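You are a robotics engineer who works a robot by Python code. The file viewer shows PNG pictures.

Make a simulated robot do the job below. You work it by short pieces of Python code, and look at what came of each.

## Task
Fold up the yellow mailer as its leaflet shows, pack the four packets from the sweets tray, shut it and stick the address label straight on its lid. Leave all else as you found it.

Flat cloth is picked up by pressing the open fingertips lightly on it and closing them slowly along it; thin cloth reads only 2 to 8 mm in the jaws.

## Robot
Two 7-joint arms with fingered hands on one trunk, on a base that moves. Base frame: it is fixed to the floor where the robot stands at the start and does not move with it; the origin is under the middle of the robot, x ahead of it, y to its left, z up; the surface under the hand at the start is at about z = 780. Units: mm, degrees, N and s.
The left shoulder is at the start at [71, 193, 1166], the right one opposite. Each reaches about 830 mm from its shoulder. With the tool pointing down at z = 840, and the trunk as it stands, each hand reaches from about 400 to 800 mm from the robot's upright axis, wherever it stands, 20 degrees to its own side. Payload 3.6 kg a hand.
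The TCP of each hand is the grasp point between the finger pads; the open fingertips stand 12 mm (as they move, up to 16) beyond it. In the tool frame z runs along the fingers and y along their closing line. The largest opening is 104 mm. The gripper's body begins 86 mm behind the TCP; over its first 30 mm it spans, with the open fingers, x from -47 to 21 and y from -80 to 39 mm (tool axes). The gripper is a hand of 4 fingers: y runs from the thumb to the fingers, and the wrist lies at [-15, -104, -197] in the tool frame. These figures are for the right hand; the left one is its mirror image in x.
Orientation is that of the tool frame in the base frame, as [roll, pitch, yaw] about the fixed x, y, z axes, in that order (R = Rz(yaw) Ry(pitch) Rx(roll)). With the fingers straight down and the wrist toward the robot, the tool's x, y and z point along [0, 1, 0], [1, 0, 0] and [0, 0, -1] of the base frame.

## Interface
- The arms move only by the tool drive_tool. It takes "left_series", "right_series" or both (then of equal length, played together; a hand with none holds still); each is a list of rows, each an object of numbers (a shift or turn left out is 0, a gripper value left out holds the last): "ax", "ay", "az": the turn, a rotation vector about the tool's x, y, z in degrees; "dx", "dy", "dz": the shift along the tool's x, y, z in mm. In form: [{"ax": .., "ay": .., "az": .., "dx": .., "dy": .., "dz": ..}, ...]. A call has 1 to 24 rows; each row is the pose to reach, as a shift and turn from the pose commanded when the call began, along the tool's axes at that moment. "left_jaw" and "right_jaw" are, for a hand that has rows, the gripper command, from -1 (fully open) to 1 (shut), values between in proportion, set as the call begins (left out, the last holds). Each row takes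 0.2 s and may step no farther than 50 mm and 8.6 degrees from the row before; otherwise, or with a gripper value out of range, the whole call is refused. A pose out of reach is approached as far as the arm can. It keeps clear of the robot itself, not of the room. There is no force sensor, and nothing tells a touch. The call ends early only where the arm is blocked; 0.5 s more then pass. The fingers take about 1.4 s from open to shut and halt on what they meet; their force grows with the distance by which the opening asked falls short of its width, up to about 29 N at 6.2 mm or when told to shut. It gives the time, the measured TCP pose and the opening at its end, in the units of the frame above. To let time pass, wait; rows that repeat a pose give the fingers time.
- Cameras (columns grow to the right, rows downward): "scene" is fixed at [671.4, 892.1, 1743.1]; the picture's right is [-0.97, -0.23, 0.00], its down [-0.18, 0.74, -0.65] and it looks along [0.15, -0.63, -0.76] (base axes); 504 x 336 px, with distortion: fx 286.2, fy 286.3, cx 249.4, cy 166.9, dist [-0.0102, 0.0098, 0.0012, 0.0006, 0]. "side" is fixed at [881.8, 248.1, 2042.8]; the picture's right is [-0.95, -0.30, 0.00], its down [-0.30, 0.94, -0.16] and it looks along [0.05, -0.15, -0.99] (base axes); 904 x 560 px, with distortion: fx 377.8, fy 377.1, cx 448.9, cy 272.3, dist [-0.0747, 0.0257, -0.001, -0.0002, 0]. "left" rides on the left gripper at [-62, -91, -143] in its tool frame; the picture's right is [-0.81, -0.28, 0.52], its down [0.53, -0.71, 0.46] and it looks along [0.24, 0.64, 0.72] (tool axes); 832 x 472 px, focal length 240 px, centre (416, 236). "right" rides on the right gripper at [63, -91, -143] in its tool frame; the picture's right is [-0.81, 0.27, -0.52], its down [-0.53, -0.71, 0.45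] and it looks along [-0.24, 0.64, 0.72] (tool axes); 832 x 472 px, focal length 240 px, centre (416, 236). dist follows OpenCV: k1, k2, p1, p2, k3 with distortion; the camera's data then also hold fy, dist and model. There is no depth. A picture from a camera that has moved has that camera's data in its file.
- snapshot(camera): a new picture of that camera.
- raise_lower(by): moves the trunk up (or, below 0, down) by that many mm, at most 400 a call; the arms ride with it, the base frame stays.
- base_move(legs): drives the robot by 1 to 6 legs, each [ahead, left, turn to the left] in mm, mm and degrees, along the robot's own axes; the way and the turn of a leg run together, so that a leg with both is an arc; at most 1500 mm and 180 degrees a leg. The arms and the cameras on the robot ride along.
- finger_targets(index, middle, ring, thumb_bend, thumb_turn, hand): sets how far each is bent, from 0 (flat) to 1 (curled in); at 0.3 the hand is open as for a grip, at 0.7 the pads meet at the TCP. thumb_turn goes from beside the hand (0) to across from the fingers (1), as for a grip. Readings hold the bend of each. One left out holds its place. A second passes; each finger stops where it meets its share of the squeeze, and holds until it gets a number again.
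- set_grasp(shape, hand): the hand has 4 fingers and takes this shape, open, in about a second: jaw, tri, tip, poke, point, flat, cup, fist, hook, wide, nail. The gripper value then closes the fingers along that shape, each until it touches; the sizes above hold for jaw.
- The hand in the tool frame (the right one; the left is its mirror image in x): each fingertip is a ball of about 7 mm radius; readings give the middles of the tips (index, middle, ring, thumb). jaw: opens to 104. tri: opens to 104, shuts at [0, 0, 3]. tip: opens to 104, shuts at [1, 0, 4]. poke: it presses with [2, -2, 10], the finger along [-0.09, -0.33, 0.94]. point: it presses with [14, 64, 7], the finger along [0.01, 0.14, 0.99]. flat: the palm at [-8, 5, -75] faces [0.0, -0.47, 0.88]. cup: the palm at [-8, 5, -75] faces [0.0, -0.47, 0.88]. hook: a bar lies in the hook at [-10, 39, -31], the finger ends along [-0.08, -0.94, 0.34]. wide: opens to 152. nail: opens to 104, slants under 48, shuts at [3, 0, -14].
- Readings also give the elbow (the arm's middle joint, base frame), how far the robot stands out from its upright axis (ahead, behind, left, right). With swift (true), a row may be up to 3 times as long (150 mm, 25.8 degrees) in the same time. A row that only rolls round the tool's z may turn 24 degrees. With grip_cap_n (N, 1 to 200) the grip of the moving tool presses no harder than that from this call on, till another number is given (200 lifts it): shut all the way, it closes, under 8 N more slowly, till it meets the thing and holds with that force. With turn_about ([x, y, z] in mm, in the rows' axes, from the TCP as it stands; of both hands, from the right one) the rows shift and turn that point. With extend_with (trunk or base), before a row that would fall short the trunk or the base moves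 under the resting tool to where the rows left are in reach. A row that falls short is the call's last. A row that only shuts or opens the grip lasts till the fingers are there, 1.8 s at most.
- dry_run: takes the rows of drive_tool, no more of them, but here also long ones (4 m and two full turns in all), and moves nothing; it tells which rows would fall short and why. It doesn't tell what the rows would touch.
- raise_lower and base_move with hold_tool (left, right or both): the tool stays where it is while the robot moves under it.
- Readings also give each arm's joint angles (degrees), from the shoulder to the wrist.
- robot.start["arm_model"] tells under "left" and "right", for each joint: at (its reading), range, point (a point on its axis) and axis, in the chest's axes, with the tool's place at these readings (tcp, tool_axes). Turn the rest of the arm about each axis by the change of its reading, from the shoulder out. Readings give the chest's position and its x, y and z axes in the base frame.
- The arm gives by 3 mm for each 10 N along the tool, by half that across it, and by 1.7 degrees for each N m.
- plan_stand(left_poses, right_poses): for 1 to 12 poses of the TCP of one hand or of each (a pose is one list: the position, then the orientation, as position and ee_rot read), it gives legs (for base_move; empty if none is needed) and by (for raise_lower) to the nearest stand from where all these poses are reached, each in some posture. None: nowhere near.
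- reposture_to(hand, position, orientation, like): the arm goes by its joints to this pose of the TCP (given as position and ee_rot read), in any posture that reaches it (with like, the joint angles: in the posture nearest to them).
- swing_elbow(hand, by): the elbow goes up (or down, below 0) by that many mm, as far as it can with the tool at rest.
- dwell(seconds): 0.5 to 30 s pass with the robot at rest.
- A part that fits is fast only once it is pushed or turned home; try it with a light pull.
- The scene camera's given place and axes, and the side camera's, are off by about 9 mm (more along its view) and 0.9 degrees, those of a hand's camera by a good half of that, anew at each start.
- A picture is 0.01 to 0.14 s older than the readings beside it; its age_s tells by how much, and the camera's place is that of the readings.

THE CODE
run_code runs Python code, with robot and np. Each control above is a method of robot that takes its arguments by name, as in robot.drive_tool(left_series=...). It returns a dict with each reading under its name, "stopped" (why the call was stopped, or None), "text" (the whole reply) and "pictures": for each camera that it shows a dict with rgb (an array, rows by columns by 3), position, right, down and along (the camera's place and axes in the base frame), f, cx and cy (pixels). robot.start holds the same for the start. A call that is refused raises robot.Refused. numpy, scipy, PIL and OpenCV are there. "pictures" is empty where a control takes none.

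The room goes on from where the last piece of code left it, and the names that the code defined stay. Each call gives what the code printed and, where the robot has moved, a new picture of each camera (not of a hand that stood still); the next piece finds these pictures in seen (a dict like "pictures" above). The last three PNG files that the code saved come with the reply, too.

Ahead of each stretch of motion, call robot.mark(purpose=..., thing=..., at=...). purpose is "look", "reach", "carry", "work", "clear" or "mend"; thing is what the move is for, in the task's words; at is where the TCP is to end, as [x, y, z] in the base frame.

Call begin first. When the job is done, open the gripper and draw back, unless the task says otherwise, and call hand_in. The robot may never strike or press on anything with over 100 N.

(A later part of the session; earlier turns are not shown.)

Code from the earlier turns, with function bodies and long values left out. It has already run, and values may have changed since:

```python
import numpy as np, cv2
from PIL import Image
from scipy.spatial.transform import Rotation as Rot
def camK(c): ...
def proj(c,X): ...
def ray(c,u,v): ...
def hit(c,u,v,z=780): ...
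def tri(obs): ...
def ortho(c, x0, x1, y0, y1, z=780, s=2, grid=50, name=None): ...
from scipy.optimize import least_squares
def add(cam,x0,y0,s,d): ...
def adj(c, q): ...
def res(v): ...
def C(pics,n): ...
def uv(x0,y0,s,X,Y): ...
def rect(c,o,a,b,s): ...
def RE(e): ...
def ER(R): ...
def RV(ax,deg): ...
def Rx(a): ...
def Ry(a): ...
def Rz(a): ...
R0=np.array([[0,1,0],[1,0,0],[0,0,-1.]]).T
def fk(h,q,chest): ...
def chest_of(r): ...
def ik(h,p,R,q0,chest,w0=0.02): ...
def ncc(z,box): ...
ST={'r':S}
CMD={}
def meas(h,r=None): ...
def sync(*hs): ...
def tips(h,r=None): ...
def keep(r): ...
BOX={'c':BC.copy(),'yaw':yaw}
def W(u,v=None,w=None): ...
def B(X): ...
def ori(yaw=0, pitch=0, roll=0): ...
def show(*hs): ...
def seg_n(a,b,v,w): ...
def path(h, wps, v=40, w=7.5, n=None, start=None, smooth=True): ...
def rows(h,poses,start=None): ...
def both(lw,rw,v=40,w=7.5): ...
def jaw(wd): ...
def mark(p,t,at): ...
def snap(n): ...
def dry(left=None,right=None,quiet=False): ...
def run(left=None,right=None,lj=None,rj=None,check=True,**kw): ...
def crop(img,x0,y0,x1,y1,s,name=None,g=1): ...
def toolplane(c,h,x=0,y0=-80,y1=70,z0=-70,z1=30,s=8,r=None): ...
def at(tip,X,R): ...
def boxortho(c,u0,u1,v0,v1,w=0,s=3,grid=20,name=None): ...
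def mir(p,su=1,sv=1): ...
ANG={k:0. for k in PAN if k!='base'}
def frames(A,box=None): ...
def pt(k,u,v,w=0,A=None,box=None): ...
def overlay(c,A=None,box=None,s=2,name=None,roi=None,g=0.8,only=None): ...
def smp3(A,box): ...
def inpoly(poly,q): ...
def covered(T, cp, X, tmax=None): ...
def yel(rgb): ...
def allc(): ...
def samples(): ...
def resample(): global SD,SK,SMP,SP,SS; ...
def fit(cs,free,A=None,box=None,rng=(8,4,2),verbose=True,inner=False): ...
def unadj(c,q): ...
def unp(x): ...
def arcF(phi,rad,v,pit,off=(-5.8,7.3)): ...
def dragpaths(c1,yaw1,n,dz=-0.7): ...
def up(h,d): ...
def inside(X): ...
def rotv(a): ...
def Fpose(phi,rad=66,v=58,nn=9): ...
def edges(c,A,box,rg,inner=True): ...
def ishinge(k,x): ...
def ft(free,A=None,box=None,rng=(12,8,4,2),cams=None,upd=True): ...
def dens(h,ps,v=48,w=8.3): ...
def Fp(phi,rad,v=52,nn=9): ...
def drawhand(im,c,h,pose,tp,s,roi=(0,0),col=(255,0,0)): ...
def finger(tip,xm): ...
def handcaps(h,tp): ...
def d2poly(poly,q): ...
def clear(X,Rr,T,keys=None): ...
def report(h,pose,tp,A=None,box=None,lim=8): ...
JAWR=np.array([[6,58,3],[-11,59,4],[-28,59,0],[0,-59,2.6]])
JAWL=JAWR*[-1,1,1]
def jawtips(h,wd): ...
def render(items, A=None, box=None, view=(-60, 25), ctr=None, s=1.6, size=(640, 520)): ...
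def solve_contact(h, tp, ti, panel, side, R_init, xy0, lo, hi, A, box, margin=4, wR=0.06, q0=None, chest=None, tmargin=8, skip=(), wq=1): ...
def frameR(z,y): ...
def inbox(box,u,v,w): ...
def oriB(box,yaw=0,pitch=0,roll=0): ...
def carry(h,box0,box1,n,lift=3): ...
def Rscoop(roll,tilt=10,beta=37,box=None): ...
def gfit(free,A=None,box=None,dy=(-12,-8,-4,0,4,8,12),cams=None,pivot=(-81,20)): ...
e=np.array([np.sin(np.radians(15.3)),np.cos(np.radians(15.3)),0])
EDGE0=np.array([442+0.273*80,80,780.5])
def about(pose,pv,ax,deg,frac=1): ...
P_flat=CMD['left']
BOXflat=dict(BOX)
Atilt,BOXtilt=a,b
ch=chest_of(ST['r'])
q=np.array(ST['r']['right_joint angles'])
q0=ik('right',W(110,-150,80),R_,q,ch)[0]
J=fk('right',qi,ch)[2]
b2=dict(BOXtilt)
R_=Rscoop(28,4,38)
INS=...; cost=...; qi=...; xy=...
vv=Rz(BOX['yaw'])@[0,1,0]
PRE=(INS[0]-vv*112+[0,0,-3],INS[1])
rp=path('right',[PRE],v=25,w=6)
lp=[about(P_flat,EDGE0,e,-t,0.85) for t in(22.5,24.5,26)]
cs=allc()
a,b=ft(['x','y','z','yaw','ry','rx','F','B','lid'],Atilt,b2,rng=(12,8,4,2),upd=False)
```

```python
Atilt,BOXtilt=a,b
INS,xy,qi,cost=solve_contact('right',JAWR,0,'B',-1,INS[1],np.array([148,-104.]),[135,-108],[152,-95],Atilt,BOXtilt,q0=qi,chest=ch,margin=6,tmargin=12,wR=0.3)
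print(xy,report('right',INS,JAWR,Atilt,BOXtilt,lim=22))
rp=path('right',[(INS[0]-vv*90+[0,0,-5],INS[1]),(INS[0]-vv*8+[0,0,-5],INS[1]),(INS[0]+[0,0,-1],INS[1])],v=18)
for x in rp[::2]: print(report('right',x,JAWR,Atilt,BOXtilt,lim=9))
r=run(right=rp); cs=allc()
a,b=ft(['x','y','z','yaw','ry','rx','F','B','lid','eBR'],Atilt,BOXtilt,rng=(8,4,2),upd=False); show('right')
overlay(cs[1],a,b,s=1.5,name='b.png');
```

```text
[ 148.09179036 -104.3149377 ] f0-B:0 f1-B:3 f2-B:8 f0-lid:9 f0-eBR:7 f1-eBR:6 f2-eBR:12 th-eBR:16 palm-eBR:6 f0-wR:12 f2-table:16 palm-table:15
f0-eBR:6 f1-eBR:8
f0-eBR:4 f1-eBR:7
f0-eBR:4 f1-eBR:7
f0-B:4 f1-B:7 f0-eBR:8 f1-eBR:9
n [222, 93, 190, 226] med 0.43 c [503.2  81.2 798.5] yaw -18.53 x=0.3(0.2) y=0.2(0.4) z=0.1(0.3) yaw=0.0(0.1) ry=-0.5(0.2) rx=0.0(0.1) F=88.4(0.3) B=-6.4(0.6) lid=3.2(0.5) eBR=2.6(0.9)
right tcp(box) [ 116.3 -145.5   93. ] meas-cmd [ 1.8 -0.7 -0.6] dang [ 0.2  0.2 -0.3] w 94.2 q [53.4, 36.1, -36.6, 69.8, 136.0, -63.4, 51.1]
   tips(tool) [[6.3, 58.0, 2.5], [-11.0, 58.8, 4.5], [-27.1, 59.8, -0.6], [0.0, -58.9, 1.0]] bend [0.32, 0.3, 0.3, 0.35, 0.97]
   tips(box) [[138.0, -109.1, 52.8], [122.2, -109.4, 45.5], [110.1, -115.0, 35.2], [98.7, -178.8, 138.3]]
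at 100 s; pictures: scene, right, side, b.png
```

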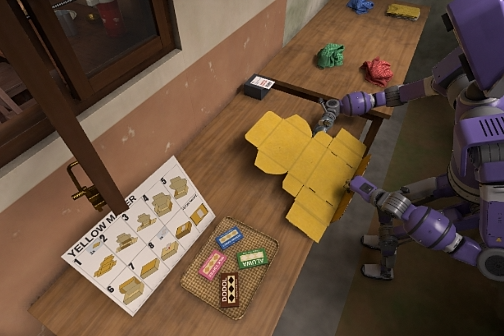

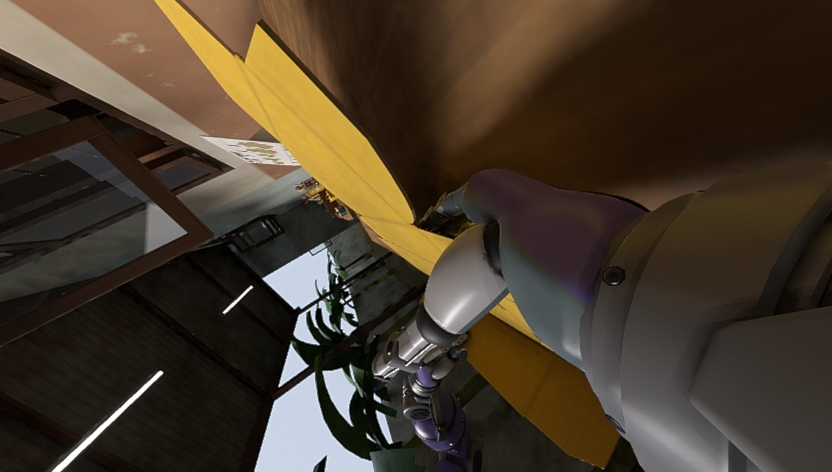

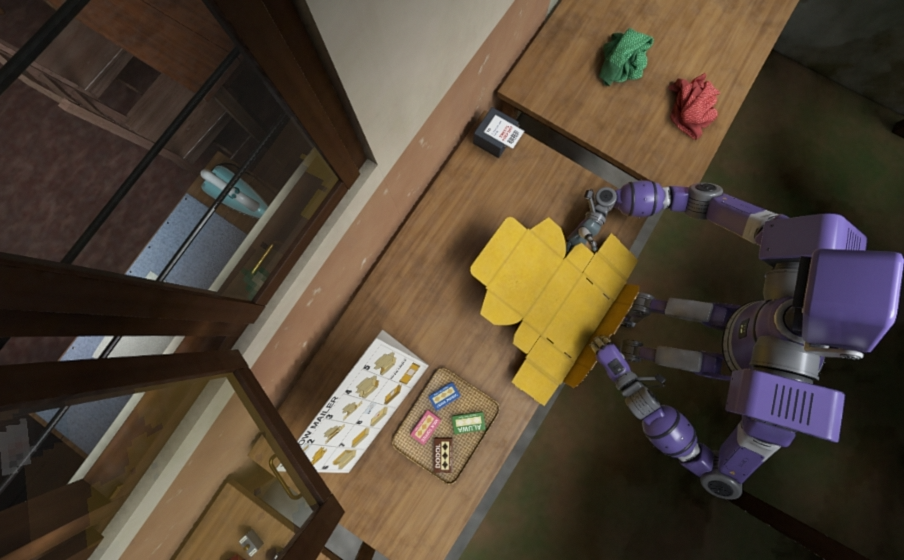

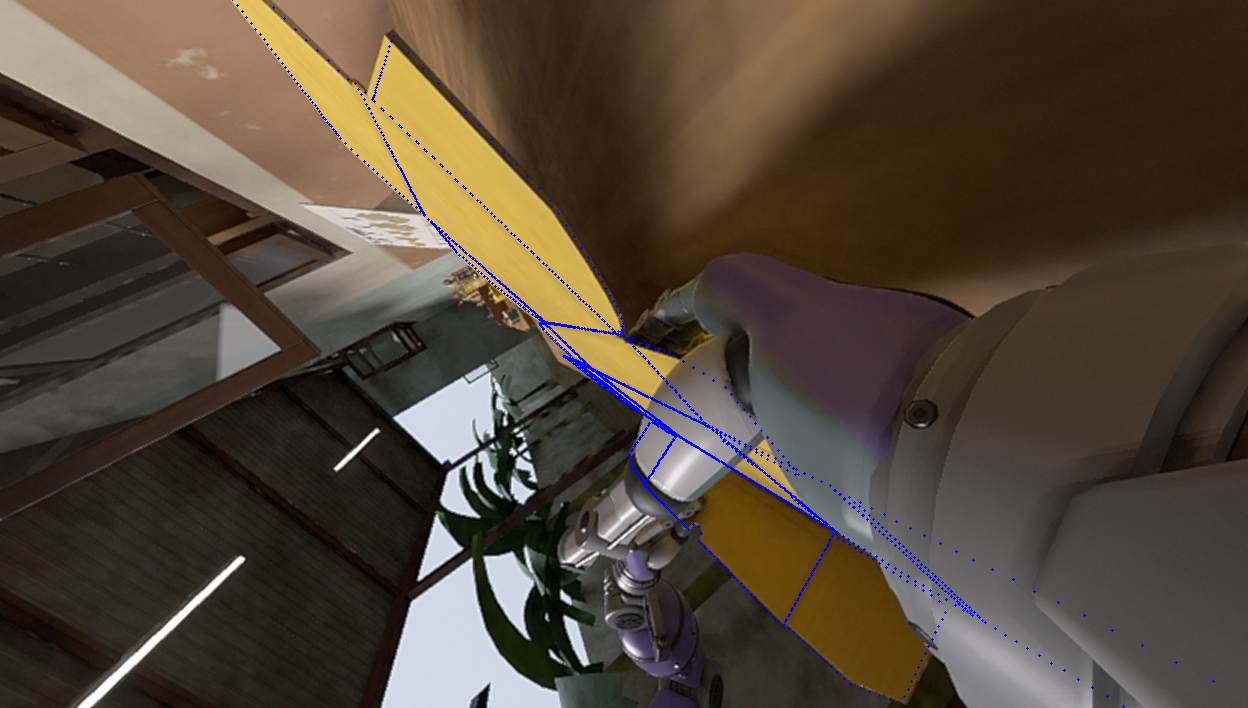

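```python
mark('clear','yellow mailer',W(-70,-10,130))
r=run(left=[about(P_flat,EDGE0,e,-24,0.85)]*2,lj=jaw(40))
p,R=CMD['left']; upw=Rz(BOX['yaw'])@[-0.33,0,0.94]
lp=path('left',[(p+upw*45,R),(W(-85,-15,135),ori(-12,-5,-8))],v=30)
for x in lp: print(report('left',x,jawtips('left',40),a,b,lim=8),end='|')
r=run(left=lp)
r=keep(robot.set_grasp(shape='flat',hand='left')); cs=allc()
a,b=ft(['x','y','z','yaw','ry','rx','F','B','lid','eBR'],Atilt,BOXtilt,rng=(12,8,4,2),upd=False); show(); print(b)
overlay(cs[0],a,b,s=1.5,name='b.png');
```

```text
|||||||Traceback (most recent call last):
  File "code52", line 7, in <module>
    r=run(left=lp)
  File "code9", line 18, in run
    if not ok: raise RuntimeError('dry: '+t[:700])
               ^^^^^^^^^^^^^^^^^^^^^^^^^^^^^^^^^^^
RuntimeError: dry: left hand would fall short: row 4, 5, 6, 7 (row 4: joint 4 at its end (1 is at the shoulder); short by 5.0 mm and 2.0 degrees; another posture of the arm reaches the last pose; with extend_with the robot looks for a place from which the rows are in reach)
left fingertips at the last pose, as now bent (base frame): [[442.0, 74.0, 911.0], [449.0, 89.0, 908.0], [456.0, 104.0, 910.0], [399.0, 106.0, 915.0]]
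at 102 s; pictures: scene, left, side
```

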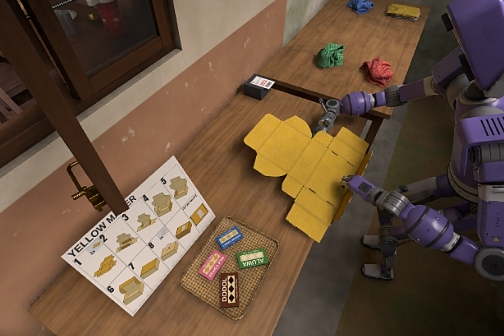

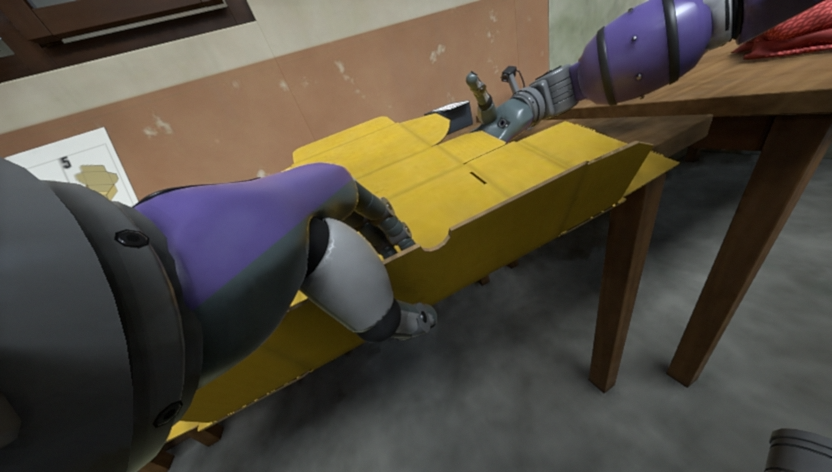

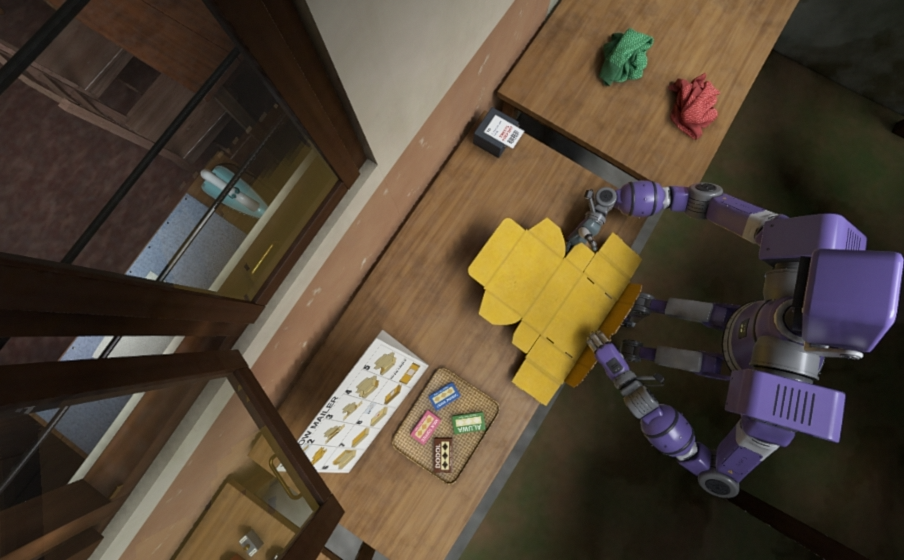

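```python
cs=allc(); a,b=ft(['x','y','z','yaw','ry','rx','F','B','lid'],Atilt,BOXtilt,rng=(12,8,4,2),upd=False); Atilt,BOXtilt=a,b; print(b)
FLATL=np.array([[-6,105,-22],[11,107,-21],[28,105,-24],[-45,0,-50.]])
def flatcaps(tp,h):
    S_,Rr,N=handcaps_(h,[tp[0],tp[1],tp[2],[0,-30,3]]); k=N!='th'; m=1 if h=='right' else -1
    t=np.array(tp[3],float); tb=np.array([5*m,-27,-90.]); X=np.linspace(tb,t,12)
    return np.vstack([S_[k],X]),np.r_[Rr[k],np.interp(np.arange(12),[0,3,6,11],[14,18,11,8.5])],np.r_[N[k],['th']*12]
if 'handcaps_' not in globals(): handcaps_=handcaps
def handcaps(h,tp): return flatcaps(tp,h) if abs(tp[3][0])>15 else handcaps_(h,tp)
for yw in(-15,-30,-45):
  for u,pit in((30,-12),(15,-12),(30,-4)):
    ps=at(FLATL[1],inbox(BOXflat,u,-40,8),oriB(BOXflat,yw,pit)); q,e1,_=ik('left',*ps,ST['r']['left_joint angles'],ch)
    print(yw,u,pit,q.round(0),round(e1),report('left',ps,FLATL,{'B':127,'F':90},BOXflat,lim=25))
lp=path('left',[(p+upw*42,Rz(-4)@R),(W(-75,25,112),ori(-25,0,-18))],v=30)
for x in lp: print(report('left',x,jawtips('left',40),a,b,lim=8),end='|')
dry(lp)
```

```text
n [238, 126, 168, 226] med 0.42 c [485.6  70.  798.8] yaw -14.31 x=-17.3(0.2) y=-11.0(0.4) z=0.5(0.3) yaw=4.3(0.1) ry=-2.1(0.2) rx=-2.8(0.0) F=90.2(0.3) B=-9.8(0.6) lid=4.8(0.5)
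{'c': array([485.57242727,  70.0244254 , 798.84038686]), 'yaw': np.float64(-14.308738712238384), 'ry': np.float64(-23.006058817065124), 'rx': np.float64(-1.4987168496075696)}
-15 30 -12 [ 37.  25. -31. 130.  24. -95.  12.] 0 f0-base:1 f1-base:-0 f2-base:3 palm-F:11 th-F:-12 f2-B:23 wrist-lid:16 wrist-tuck:-14 f0-table:4 f1-table:2 f2-table:6
-15 15 -12 [ 34.  26. -31. 132.  24. -96.  13.] 0 f0-base:1 f1-base:-0 f2-base:3 f0-F:18 f1-F:22 palm-F:1 th-F:2 wrist-tuck:-1 f0-table:4 f1-table:2 f2-table:6
-15 30 -4 [ 27.  25. -27. 131.  20. -83.   7.] 0 f0-base:1 f1-base:-0 f2-base:3 f0-F:24 palm-F:-8 th-F:-5 f2-B:23 wrist-tuck:25 f0-table:3 f1-table:2 f2-table:5
-30 30 -12 [ 42.  33. -31. 125.  39. -89.  -1.] 0 f0-base:1 f1-base:-0 f2-base:3 palm-F:15 th-F:-14 f2-B:20 f2-lid:21 palm-lid:17 wrist-lid:2 wrist-tuck:-29 f0-table:4 f1-table:2 f2-table:6
-30 15 -12 [ 39.  34. -30. 128.  39. -89.  -0.] 0 f0-base:1 f1-base:-0 f2-base:3 f0-F:20 palm-F:4 th-F:-2 wrist-lid:16 wrist-tuck:-17 f0-table:4 f1-table:2 f2-table:6
-30 30 -4 [ 33.  35. -27. 126.  39. -77.  -5.] 0 f0-base:1 f1-base:-0 f2-base:3 palm-F:-2 wrist-F:24 th-F:-11 f2-B:20 wrist-tuck:8 f0-table:3 f1-table:2 f2-table:5
-45 30 -12 [ 47.  36. -32. 118.  52. -86. -18.] 0 f0-base:1 f1-base:-0 f2-base:3 palm-F:24 th-F:-8 f1-B:24 f2-B:13 f1-lid:21 f2-lid:12 palm-lid:3 wrist-lid:-19 cam-lid:25 wrist-tuck:-47 cam-tuck:22 wrist-wL:8 f0-table:4 f1-table:2 f2-table:6
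-45 15 -12 [ 45.  38. -31. 121.  52. -86. -17.] 0 f0-base:1 f1-base:-0 f2-base:3 palm-F:12 th-F:-11 f2-lid:23 palm-lid:15 wrist-lid:-7 wrist-tuck:-40 wrist-wL:17 f0-table:4 f1-table:2 f2-table:6
-45 30 -4 [ 41.  39. -28. 117.  55. -75. -24.] 0 f0-base:1 f1-base:-0 f2-base:3 palm-F:7 wrist-F:19 th-F:-14 f2-B:17 f2-lid:20 palm-lid:17 wrist-lid:-4 wrist-tuck:-19 wrist-wL:3 f0-table:3 f1-table:2 f2-table:5
th-F:-3|th-F:-2|||||every row is in reach
left fingertips at the last pose, as now bent (base frame): [[460.0, 104.0, 891.0], [471.0, 116.0, 886.0], [482.0, 128.0, 885.0], [424.0, 146.0, 890.0]]
at 107 s; pictures: scene, side
```

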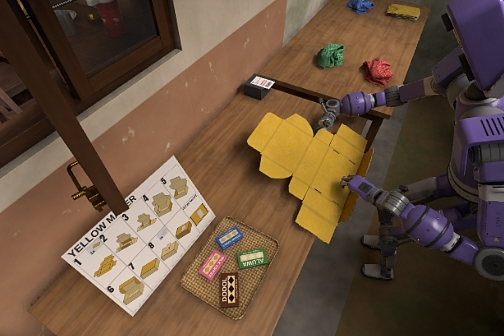

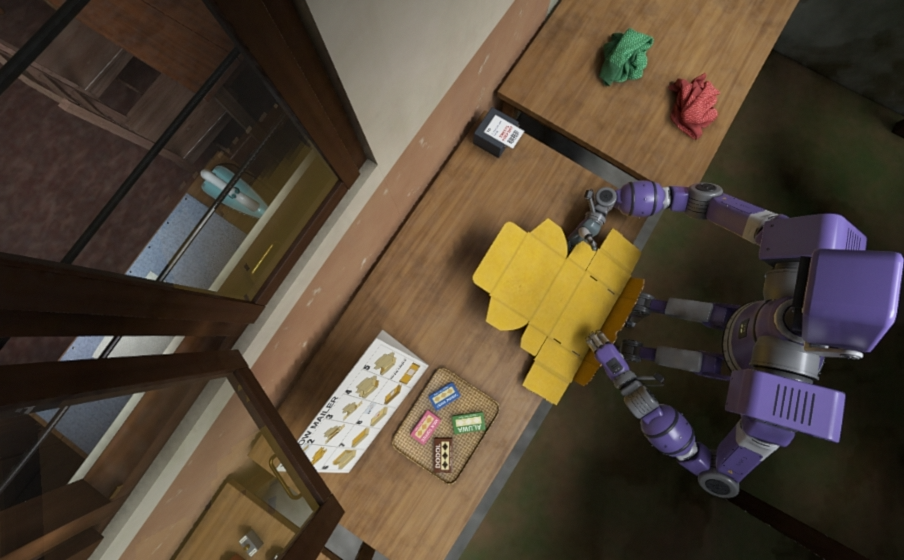

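```python
cs=allc(); a,b=ft(['x','y','z','yaw','ry','rx','F','B','lid'],Atilt,BOXtilt,rng=(8,4,2),upd=False); Anow,Bnow=a,b
def bframe(b): return frames(ANG,b)['base']
Rb,tb=bframe(Bnow); print('left tips rel',((tips('left')-tb)@Rb).round(0).tolist()); print('right tips rel',((tips('right')-tb)@Rb).round(0).tolist())
BF=dict(c=np.array([442+0.273*72+45/0.9646,72,782.]),yaw=-16.)
def tilted(t,bf=BF):
    b=dict(bf); b['c']=EDGE0+RV(e,-t)@(bf['c']-EDGE0); b['ry']=-t; return b
def relpose(b,tip,X,yaw,pit,roll):
    R,t=bframe(b); return at(tip,t+R@np.array(X,float),R@Rz(yaw)@Rx(roll)@Ry(-pit)@R0)
for pit in(-20,-26,-32):
    for uf in(0,8,16):
        ps=relpose(BF,JAWL[1],(uf,10,8),-14,pit,-4); print(pit,uf,((ps[0]+JAWL[3]@ps[1].T-BF['c'])@Rz(BF['yaw'])).round(0),report('left',ps,JAWL,{'B':95,'F':90},BF,lim=12))
```

```text
n [256, 106, 175, 221] med 0.44 c [485.1  70.4 797.1] yaw -14.06 x=-0.4(0.2) y=0.4(0.4) z=-1.7(0.4) yaw=0.2(0.1) ry=1.7(0.3) rx=-0.4(0.1) F=89.7(0.3) B=-5.8(0.8) lid=1.5(0.6)
left tips rel [[-55.0, 33.0, 47.0], [-54.0, 47.0, 42.0], [-51.0, 65.0, 39.0], [-73.0, 43.0, 46.0]]
right tips rel [[153.0, -104.0, -24.0], [135.0, -103.0, -24.0], [120.0, -107.0, -29.0], [142.0, -174.0, 70.0]]
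-20 0 [-109.   29.   50.] f0-base:2 f1-base:-0 f2-base:2 th-F:-5 f0-table:5 f1-table:2 f2-table:5
-20 8 [-101.   29.   50.] f0-base:2 f1-base:-0 f2-base:2 th-F:-10 f0-table:5 f1-table:2 f2-table:5
-20 16 [-93.  29.  50.] f0-base:2 f1-base:-0 f2-base:2 th-F:-9 f0-table:5 f1-table:2 f2-table:5
-26 0 [-104.   28.   62.] f0-base:2 f1-base:-0 f2-base:2 th-F:-4 f0-table:5 f1-table:2 f2-table:5
-26 8 [-96.  28.  62.] f0-base:2 f1-base:-0 f2-base:2 th-F:-8 f0-table:5 f1-table:2 f2-table:5
-26 16 [-88.  28.  62.] f0-base:2 f1-base:-0 f2-base:2 th-F:-10 f0-table:5 f1-table:2 f2-table:5
-32 0 [-98.  28.  72.] f0-base:2 f1-base:-0 f2-base:2 th-F:-3 f0-table:5 f1-table:2 f2-table:4
-32 8 [-90.  28.  72.] f0-base:2 f1-base:-0 f2-base:2 th-F:-9 f0-table:5 f1-table:2 f2-table:4
-32 16 [-82.  28.  72.] f0-base:2 f1-base:-0 f2-base:2 th-F:-8 f0-table:5 f1-table:2 f2-table:4
at 110 s; pictures: none, as the robot has not moved
```

```python
BF=dict(c=np.array([442+0.273*72+50/0.9646,72,782.]),yaw=-16.)
tgt=relpose(tilted(18),JAWL[1],(-4,18,14),-14,-26,-4)
lp=path('left',[tgt],n=6,smooth=False); print(seg_n(CMD['left'],tgt,50,8.6))
for i,x in enumerate(lp):
    wd=min(104,40+16*(i+1)); th=x[0]+jawtips('left',wd)[3]@x[1].T; f=x[0]+jawtips('left',wd)[1]@x[1].T
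    print(((th-tb)@Rb).round(0),((f-tb)@Rb).round(0),report('left',x,jawtips('left',wd),Anow,Bnow,lim=3))
dry(lp)
```

```text
4.079364354626931
[-91.  49.  50.] [-22.  39.  38.] th-F:-1
[-94.  50.  52.] [-10.  35.  32.] th-F:-4
[-96.  51.  56.] [ 0. 31. 26.] th-F:-6
[-97.  51.  61.] [10. 27. 18.] th-F:-8
[-91.  49.  64.] [13. 26. 12.] th-F:-10
[-85.  47.  66.] [15. 25.  7.] f0-base:-1 f1-base:-2 f2-base:-0 th-F:-9
every row is in reach
left fingertips at the last pose, as now bent (base frame): [[467.0, 94.0, 812.0], [476.0, 108.0, 812.0], [484.0, 122.0, 816.0], [422.0, 127.0, 821.0]]
at 112 s; pictures: scene, side
```

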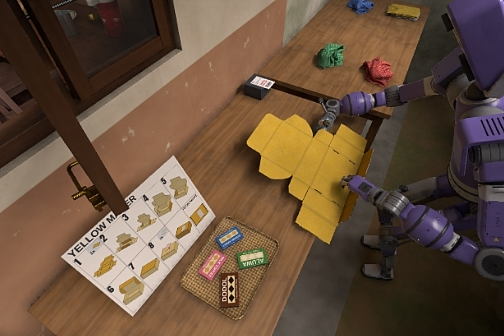

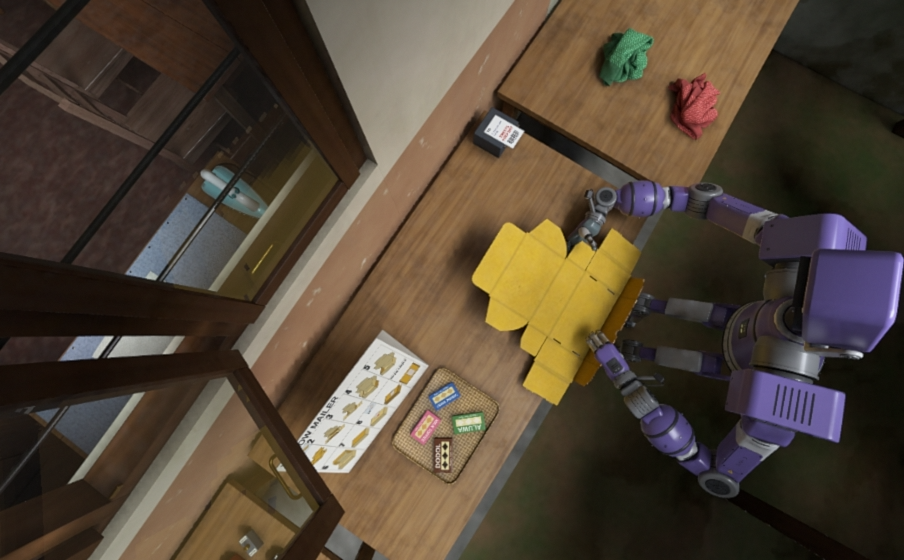

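```python
tgt=relpose(tilted(18),JAWL[1],(-2,28,22),-14,-26,-4)
lp=path('left',[tgt],n=6,smooth=False)+[tgt]
mark('mend','yellow mailer',tgt[0])
r=run(left=lp,lj=-1); cs=allc()
a,b=ft(['x','y','z','yaw','ry','rx','F','B','lid'],Anow,tilted(18),rng=(16,8,4,2),upd=False); Anow,Bnow=a,b
Rb,tb=bframe(Bnow); print(b,inside(b['c'])); print('left tips rel',((tips('left')-tb)@Rb).round(0).tolist()); print('right tips rel',((tips('right')-tb)@Rb).round(0).tolist())
overlay(cs[0],a,b,s=1.5,name='b.png');
```

```text
n [272, 100, 198, 220] med 0.6 c [492.9  69.2 804.5] yaw -14.66 x=-12.8(0.2) y=-3.5(0.3) z=8.6(0.2) yaw=1.3(0.0) ry=-7.6(0.2) rx=-2.0(0.1) F=98.0(0.2) B=-18.1(0.7) lid=10.3(0.6)
{'c': array([492.93828252,  69.24754985, 804.48109528]), 'yaw': np.float64(-14.66434509797119), 'ry': np.float64(-25.587695364824505), 'rx': np.float64(-1.9939266015771677)} 30.89834433421238
left tips rel [[2.0, 18.0, 12.0], [9.0, 34.0, 9.0], [16.0, 48.0, 11.0], [-87.0, 52.0, 78.0]]
right tips rel [[141.0, -107.0, -28.0], [124.0, -102.0, -38.0], [108.0, -107.0, -42.0], [138.0, -173.0, 55.0]]
at 116 s; pictures: scene, left, side, b.png
```

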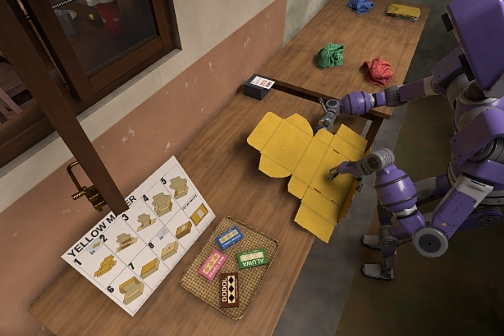

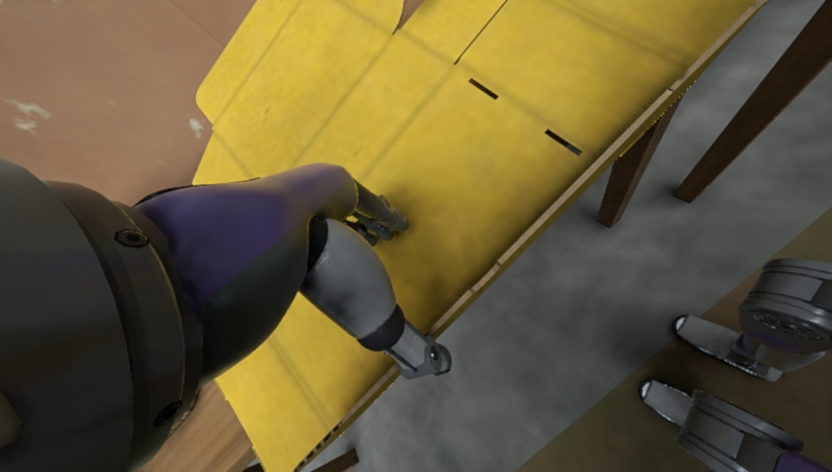

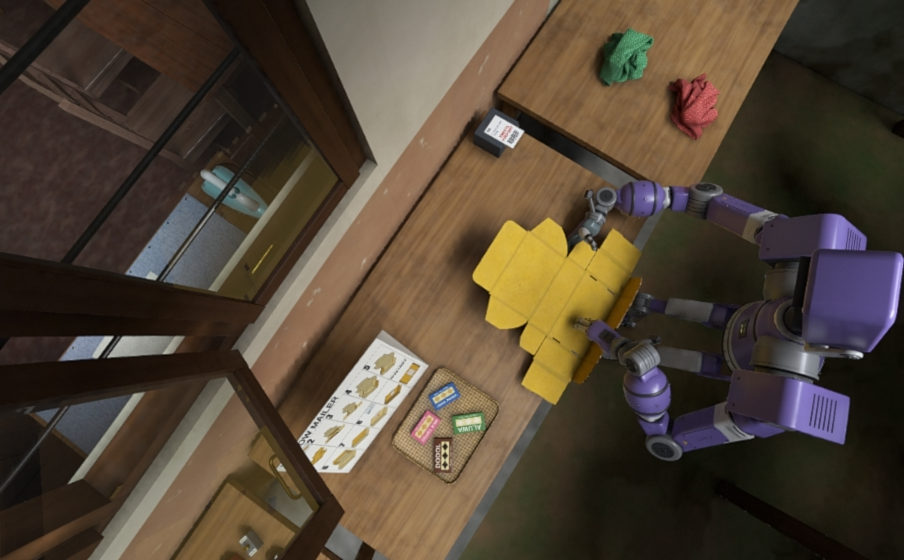

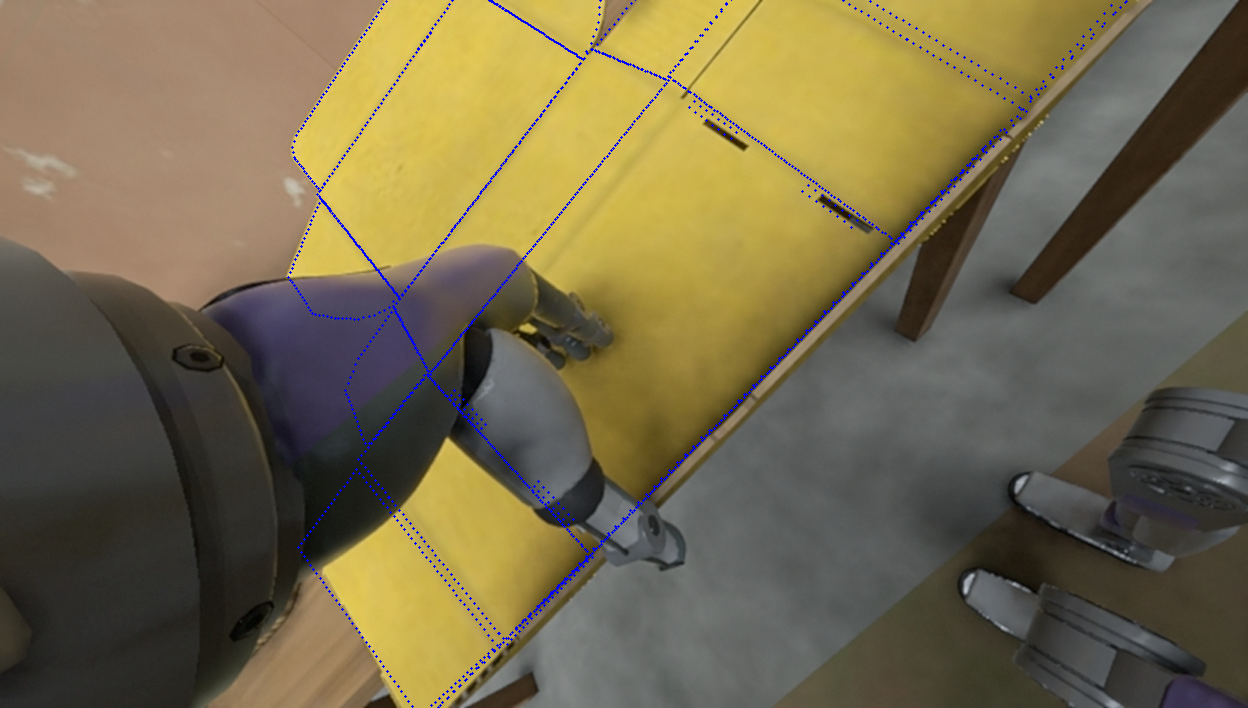

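```python
def pfit(obs,free,A,box,prior=0.02):
    # obs: (cam,panel,u,v,w,px,py)
    A={**ANG,**A}
    def un(x):
        a=dict(A); b=dict(box); c=np.array(box['c'],float)
        for n,v in zip(free,x):
            if n in('x','y','z'): c['xyz'.index(n)]+=v
            elif n in('yaw','rx','ry'): b[n]=box.get(n,0)+v
            else: a[n]=A[n]+v
        b['c']=c; return a,b
    def f(x):
        T=frames(*un(x)); return np.concatenate([proj(c,T[k][1]+T[k][0]@np.array([u,v,w],float))-[px,py] for c,k,u,v,w,px,py in obs]+[x*prior])
    s=least_squares(f,np.zeros(len(free))); print('res',np.round(s.fun[:2*len(obs)],1)); return un(s.x)
l=cs[0]; sdc=cs[2]
obs=[(l,'base',42.5,-119.6,1.2,483.5,88.5),(l,'base',-42.5,-119.6,1.2,563,142),(l,'base',82.5,-123.5,1.2,455,64.5),(l,'F',-163.7,-11,0,498,264),(l,'F',-163.7,11,0,472,290),(l,'F',-163.7,-123,0,672,89),(l,'B',163.7,-118,1.2,394,34),
 (sdc,'iL',-75,297.5,0,557,405),(sdc,'iL',75,297.5,0,522,385),(sdc,'iR',75,-297.5,0,613,229)]
a,b=pfit(obs,['x','y','z','yaw','ry','rx','F','B'],{'B':-5,'lid':0,'F':90},tilted(20))
a,b=ft(['x','y','z','yaw','ry','rx','F','B','lid'],a,b,rng=(3,2),upd=False); Anow,Bnow=a,b
Rb,tb=bframe(Bnow); print(b,inside(b['c'])); print('left tips rel',((tips('left')-tb)@Rb).round(0).tolist()); print('right tips rel',((tips('right')-tb)@Rb).round(0).tolist())
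print(report('left',meas('left'),JAWL,a,b),'|',report('right',meas('right'),JAWR,a,b))
overlay(cs[0],a,b,s=1.5,name='b.png');overlay(cs[1],a,b,s=1.5,name='c.png');
```

```text
res [ 0.2  0.5  0.7  1.1 -0.8 -0.7  2.2 -1.8 -1.4  2.3 -0.7 -0.6  0.5 -0.2
 -1.8 -0.1 -0.7 -0.4 -1.1 -0.9]
n [152, 106, 154, 189] med 0.37 c [485.6  70.5 800.4] yaw -14.61 x=0.8(0.2) y=-0.2(0.3) z=1.1(0.3) yaw=-0.0(0.1) ry=-2.1(0.3) rx=-0.4(0.1) F=99.8(0.4) B=-9.6(1.0) lid=3.9(0.8)
{'c': array([485.58807456,  70.45505876, 800.38789141]), 'yaw': np.float64(-14.608201336835222), 'ry': np.float64(-23.13850510146375), 'rx': np.float64(-1.4470215761516658)} 23.490680431781207
left tips rel [[10.0, 19.0, 13.0], [17.0, 35.0, 10.0], [24.0, 49.0, 12.0], [-82.0, 53.0, 75.0]]
right tips rel [[151.0, -106.0, -20.0], [134.0, -102.0, -31.0], [118.0, -106.0, -36.0], [145.0, -172.0, 64.0]]
f0-base:4 f1-base:2 f2-base:4 th-F:-3 | th-eBR:5
at 116 s; pictures: b.png, c.png
```

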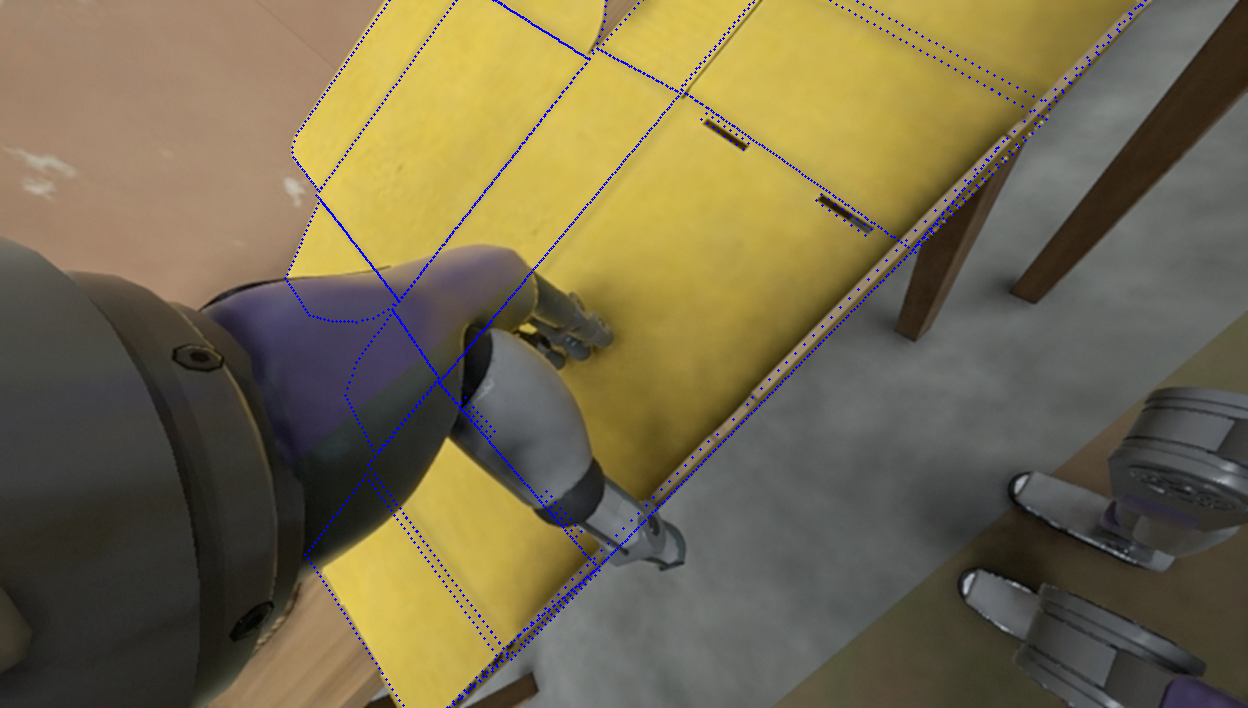

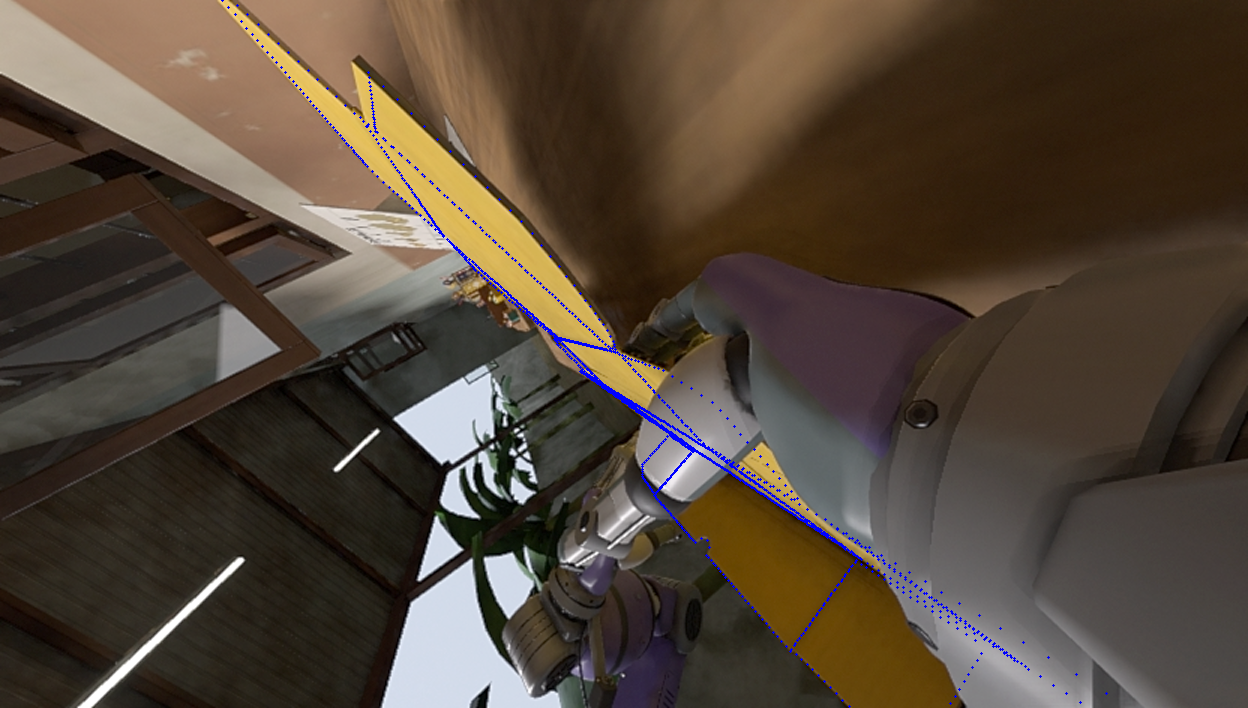

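```python
show('right')
BF=dict(c=EDGE0+RV(e,23.1)@(Bnow['c']-EDGE0),yaw=Bnow['yaw']); print(BF,inside(BF['c'])); BF['c'][2]=782
def scoop(phi,box,q,roll,ti,rad=66,R_=None):
    R_=Rscoop(roll,8,38,box) if R_ is None else R_
    return solve_contact('right',JAWR,ti,'B',-1,R_,np.array([81+rad,-105.]),[81+rad-12,-110],[81+rad+6,-95],{'B':phi,'lid':0,'F':90,'eBR':0},box,q0=q,chest=ch,margin=6,tmargin=14)
q=np.array(ST['r']['right_joint angles']); SCP={}
for phi,roll,ti,rad in((52,42,0,68),(62,52,0,68),(75,63,0,70),(88,76,0,70),(98,86,0,72),(108,95,1,62),(118,101,2,50),(130,106,2,50)):
    ps,xy,q,cost=scoop(phi,BF,q,roll,ti,rad); SCP[phi]=ps
    print(phi,xy.round(0),q.round(0),round(cost,1),((ps[0]+JAWR[ti]@ps[1].T-BF['c'])@Rz(BF['yaw'])).round(0),report('right',ps,JAWR,{'B':phi,'lid':0,'F':90},BF,lim=12))
print('now',((tips('right')[0]-BF['c'])@Rz(BF['yaw'])).round(0),seg_n(CMD['right'],SCP[52],1,1e9),seg_n(CMD['right'],SCP[52],1e9,1))
```

```text
right tcp(box) [ 116.5 -145.8   92.8] meas-cmd [ 2.  -0.9 -0.8] dang [ 0.1  0.2 -0.1] w 94.4 q [53.4, 36.2, -36.6, 69.9, 136.0, -63.3, 51.1]
   tips(tool) [[6.3, 47.3, 5.4], [-11.0, 58.8, 4.5], [-27.1, 59.8, -0.6], [0.0, -58.9, 1.0]] bend [0.38, 0.3, 0.3, 0.35, 0.97]
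   tips(box) [[134.0, -113.2, 62.1], [122.3, -109.7, 45.3], [110.2, -115.4, 34.9], [99.0, -179.0, 138.1]]
{'c': array([491.29718414,  68.89322312, 789.57498878]), 'yaw': np.float64(-14.608201336835222)} 29.408713512900228
52 [ 153. -105.] [ 56.  39. -38.  74. 126. -65.  37.] 0.4 [ 132. -105.   51.] f0-B:0 f1-B:-0 f2-B:1 f0-lid:5 f0-eBR:7 f1-eBR:2 f2-eBR:3 palm-eBR:6 f0-wR:8
62 [ 149. -105.] [ 50.  36. -33.  74. 129. -65.  22.] 0.1 [ 121. -105.   56.] f0-B:0 f1-B:-0 f2-B:1 f0-lid:8 f0-eBR:8 f1-eBR:4 f2-eBR:6 palm-eBR:10 f0-wR:11
75 [ 151. -105.] [ 47.  37. -30.  79. 127. -63.  11.] 0.2 [ 107. -105.   65.] f0-B:0 f1-B:-0 f2-B:1 f0-lid:7 f0-eBR:8 f1-eBR:4 f2-eBR:7 palm-eBR:12 f0-wR:10
88 [ 151. -105.] [ 42.  38. -27.  85. 125. -60.   1.] 0.2 [  92. -105.   70.] f0-B:0 f1-B:-0 f2-B:1 f0-lid:7 f0-eBR:8 f1-eBR:4 f2-eBR:7 f0-wR:10
98 [ 153. -105.] [ 39.  38. -25.  89. 123. -57.  -7.] 0.2 [  79. -105.   72.] f0-B:0 f1-B:-0 f2-B:1 f0-lid:5 f0-eBR:8 f1-eBR:4 f2-eBR:7 f0-wR:9
108 [ 143. -105.] [ 37.  39. -24.  93. 122. -56.  -8.] 0.0 [  70. -105.   62.] f0-B:3 f1-B:0 f2-B:-0 f0-lid:4 f0-eBR:11 f1-eBR:5 f2-eBR:6 f0-wR:8
118 [ 131. -105.] [ 34.  39. -23.  96. 121. -53. -10.] 0.0 [  65. -105.   48.] f0-B:7 f1-B:3 f2-B:0 f0-lid:7 f1-lid:11 f1-eBR:9 f2-eBR:10 palm-eBR:11
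130 [ 131. -105.] [ 31.  38. -22.  98. 119. -52. -15.] 0.0 [  55. -105.   44.] f0-B:11 f1-B:5 f2-B:0 f0-lid:11 f1-eBR:11 f2-eBR:10 palm-eBR:12
now [ 141. -105.   62.] 22.823629648873926 25.14204987326057
at 116 s; pictures: none, as the robot has not moved
```

```python
Rf,tf=bframe(BF); p,R=CMD['left']
pl=tf+Rf@(Rb.T@(p-tb)); Rl=Rf@Rb.T@R
tipw=((pl+JAWL[1]@Rl.T-tf)@Rf); print(tipw)
Rl=oriB(BF,-14,-30,-3); HOLD=at(JAWL[1],inbox(BF,16,34,8.5-5),Rl)
print(report('left',HOLD,JAWL,{'B':95,'F':90},BF,lim=10))
n=8; lp=[]
for t in np.linspace(0,1,n+1)[1:]:
    bb=dict(c=EDGE0+RV(e,-23.1*(1-t))@(BF['c']-EDGE0),yaw=BF['yaw'],ry=-23.1*(1-t))
    lp.append(relpose(bb,JAWL[1],(16,34,8.5-5*t),-14,-32+2*t,-3))
lp=[(p_,R_) for p_,R_ in lp]; print(B(lp[0][0])-B(p),seg_n(CMD['left'],lp[0],1e9,1))
rp=path('right',[SCP[52]],n=n,smooth=False)
mark('work','yellow mailer',SCP[52][0])
r=run(dens('left',lp),rp); cs=allc()
BOX.clear(); BOX.update(BF); ANG.update(F=92,eFL=0,eFR=0)
a,b=ft(['x','y','z','yaw','ry','rx','F','B','lid','eBR'],{'B':50,'lid':0},BF,rng=(16,8,4,2),upd=False); show()
overlay(cs[0],a,b,s=1.5,name='b.png');overlay(cs[1],a,b,s=1.5,name='c.png');
```

```text
[16.57291865 35.05121559 11.01446741]
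f0-base:-3 f1-base:-5 f2-base:-2 th-F:-9 f0-table:-0 f1-table:-2 f2-table:0
[ 5.83759901 -3.62443251 -7.8459626 ] 4.306350017790712
n [86, 129, 133, 129] med 0.36 c [485.7  67.2 783.9] yaw -15.62 x=-5.6(0.2) y=-1.7(0.2) z=1.9(0.2) yaw=-1.0(0.1) ry=-5.9(0.2) rx=0.5(0.0) F=101.5(0.3) B=37.6(0.6) lid=1.5(0.5) eBR=-0.5(1.0)
left tcp(box) [-31.4  34.4  43.5] meas-cmd [ 2.5 -2.5  6.5] dang [-0.3 -1.6 -0. ] w 89.0 q [59.9, 28.2, -38.5, 113.2, 44.8, -107.6, 21.6]
   tips(tool) [[-6.2, 56.3, 3.9], [11.1, 53.4, 3.7], [27.1, 57.3, 0.1], [-0.4, -55.0, 1.5]] bend [0.31, 0.34, 0.31, 0.38, 0.97]
   tips(box) [[13.0, 15.5, 13.5], [14.8, 32.9, 14.3], [23.7, 47.3, 14.9], [-78.8, 47.0, 68.4]]
right tcp(box) [ 100.1 -142.7   82.8] meas-cmd [ 1.  -2.4 -1.7] dang [-0.2  0.4 -0. ] w 95.4 q [56.3, 38.6, -37.7, 73.0, 125.9, -65.7, 37.2]
   tips(tool) [[5.5, 51.5, 4.9], [-11.0, 58.8, 4.5], [-27.1, 59.8, -0.6], [0.0, -58.9, 1.0]] bend [0.34, 0.3, 0.3, 0.35, 0.97]
   tips(box) [[128.1, -109.9, 53.7], [121.7, -110.8, 36.8], [115.0, -118.8, 23.5], [68.4, -173.1, 121.9]]
at 121 s; pictures: scene, right, left, side, b.png, c.png
```

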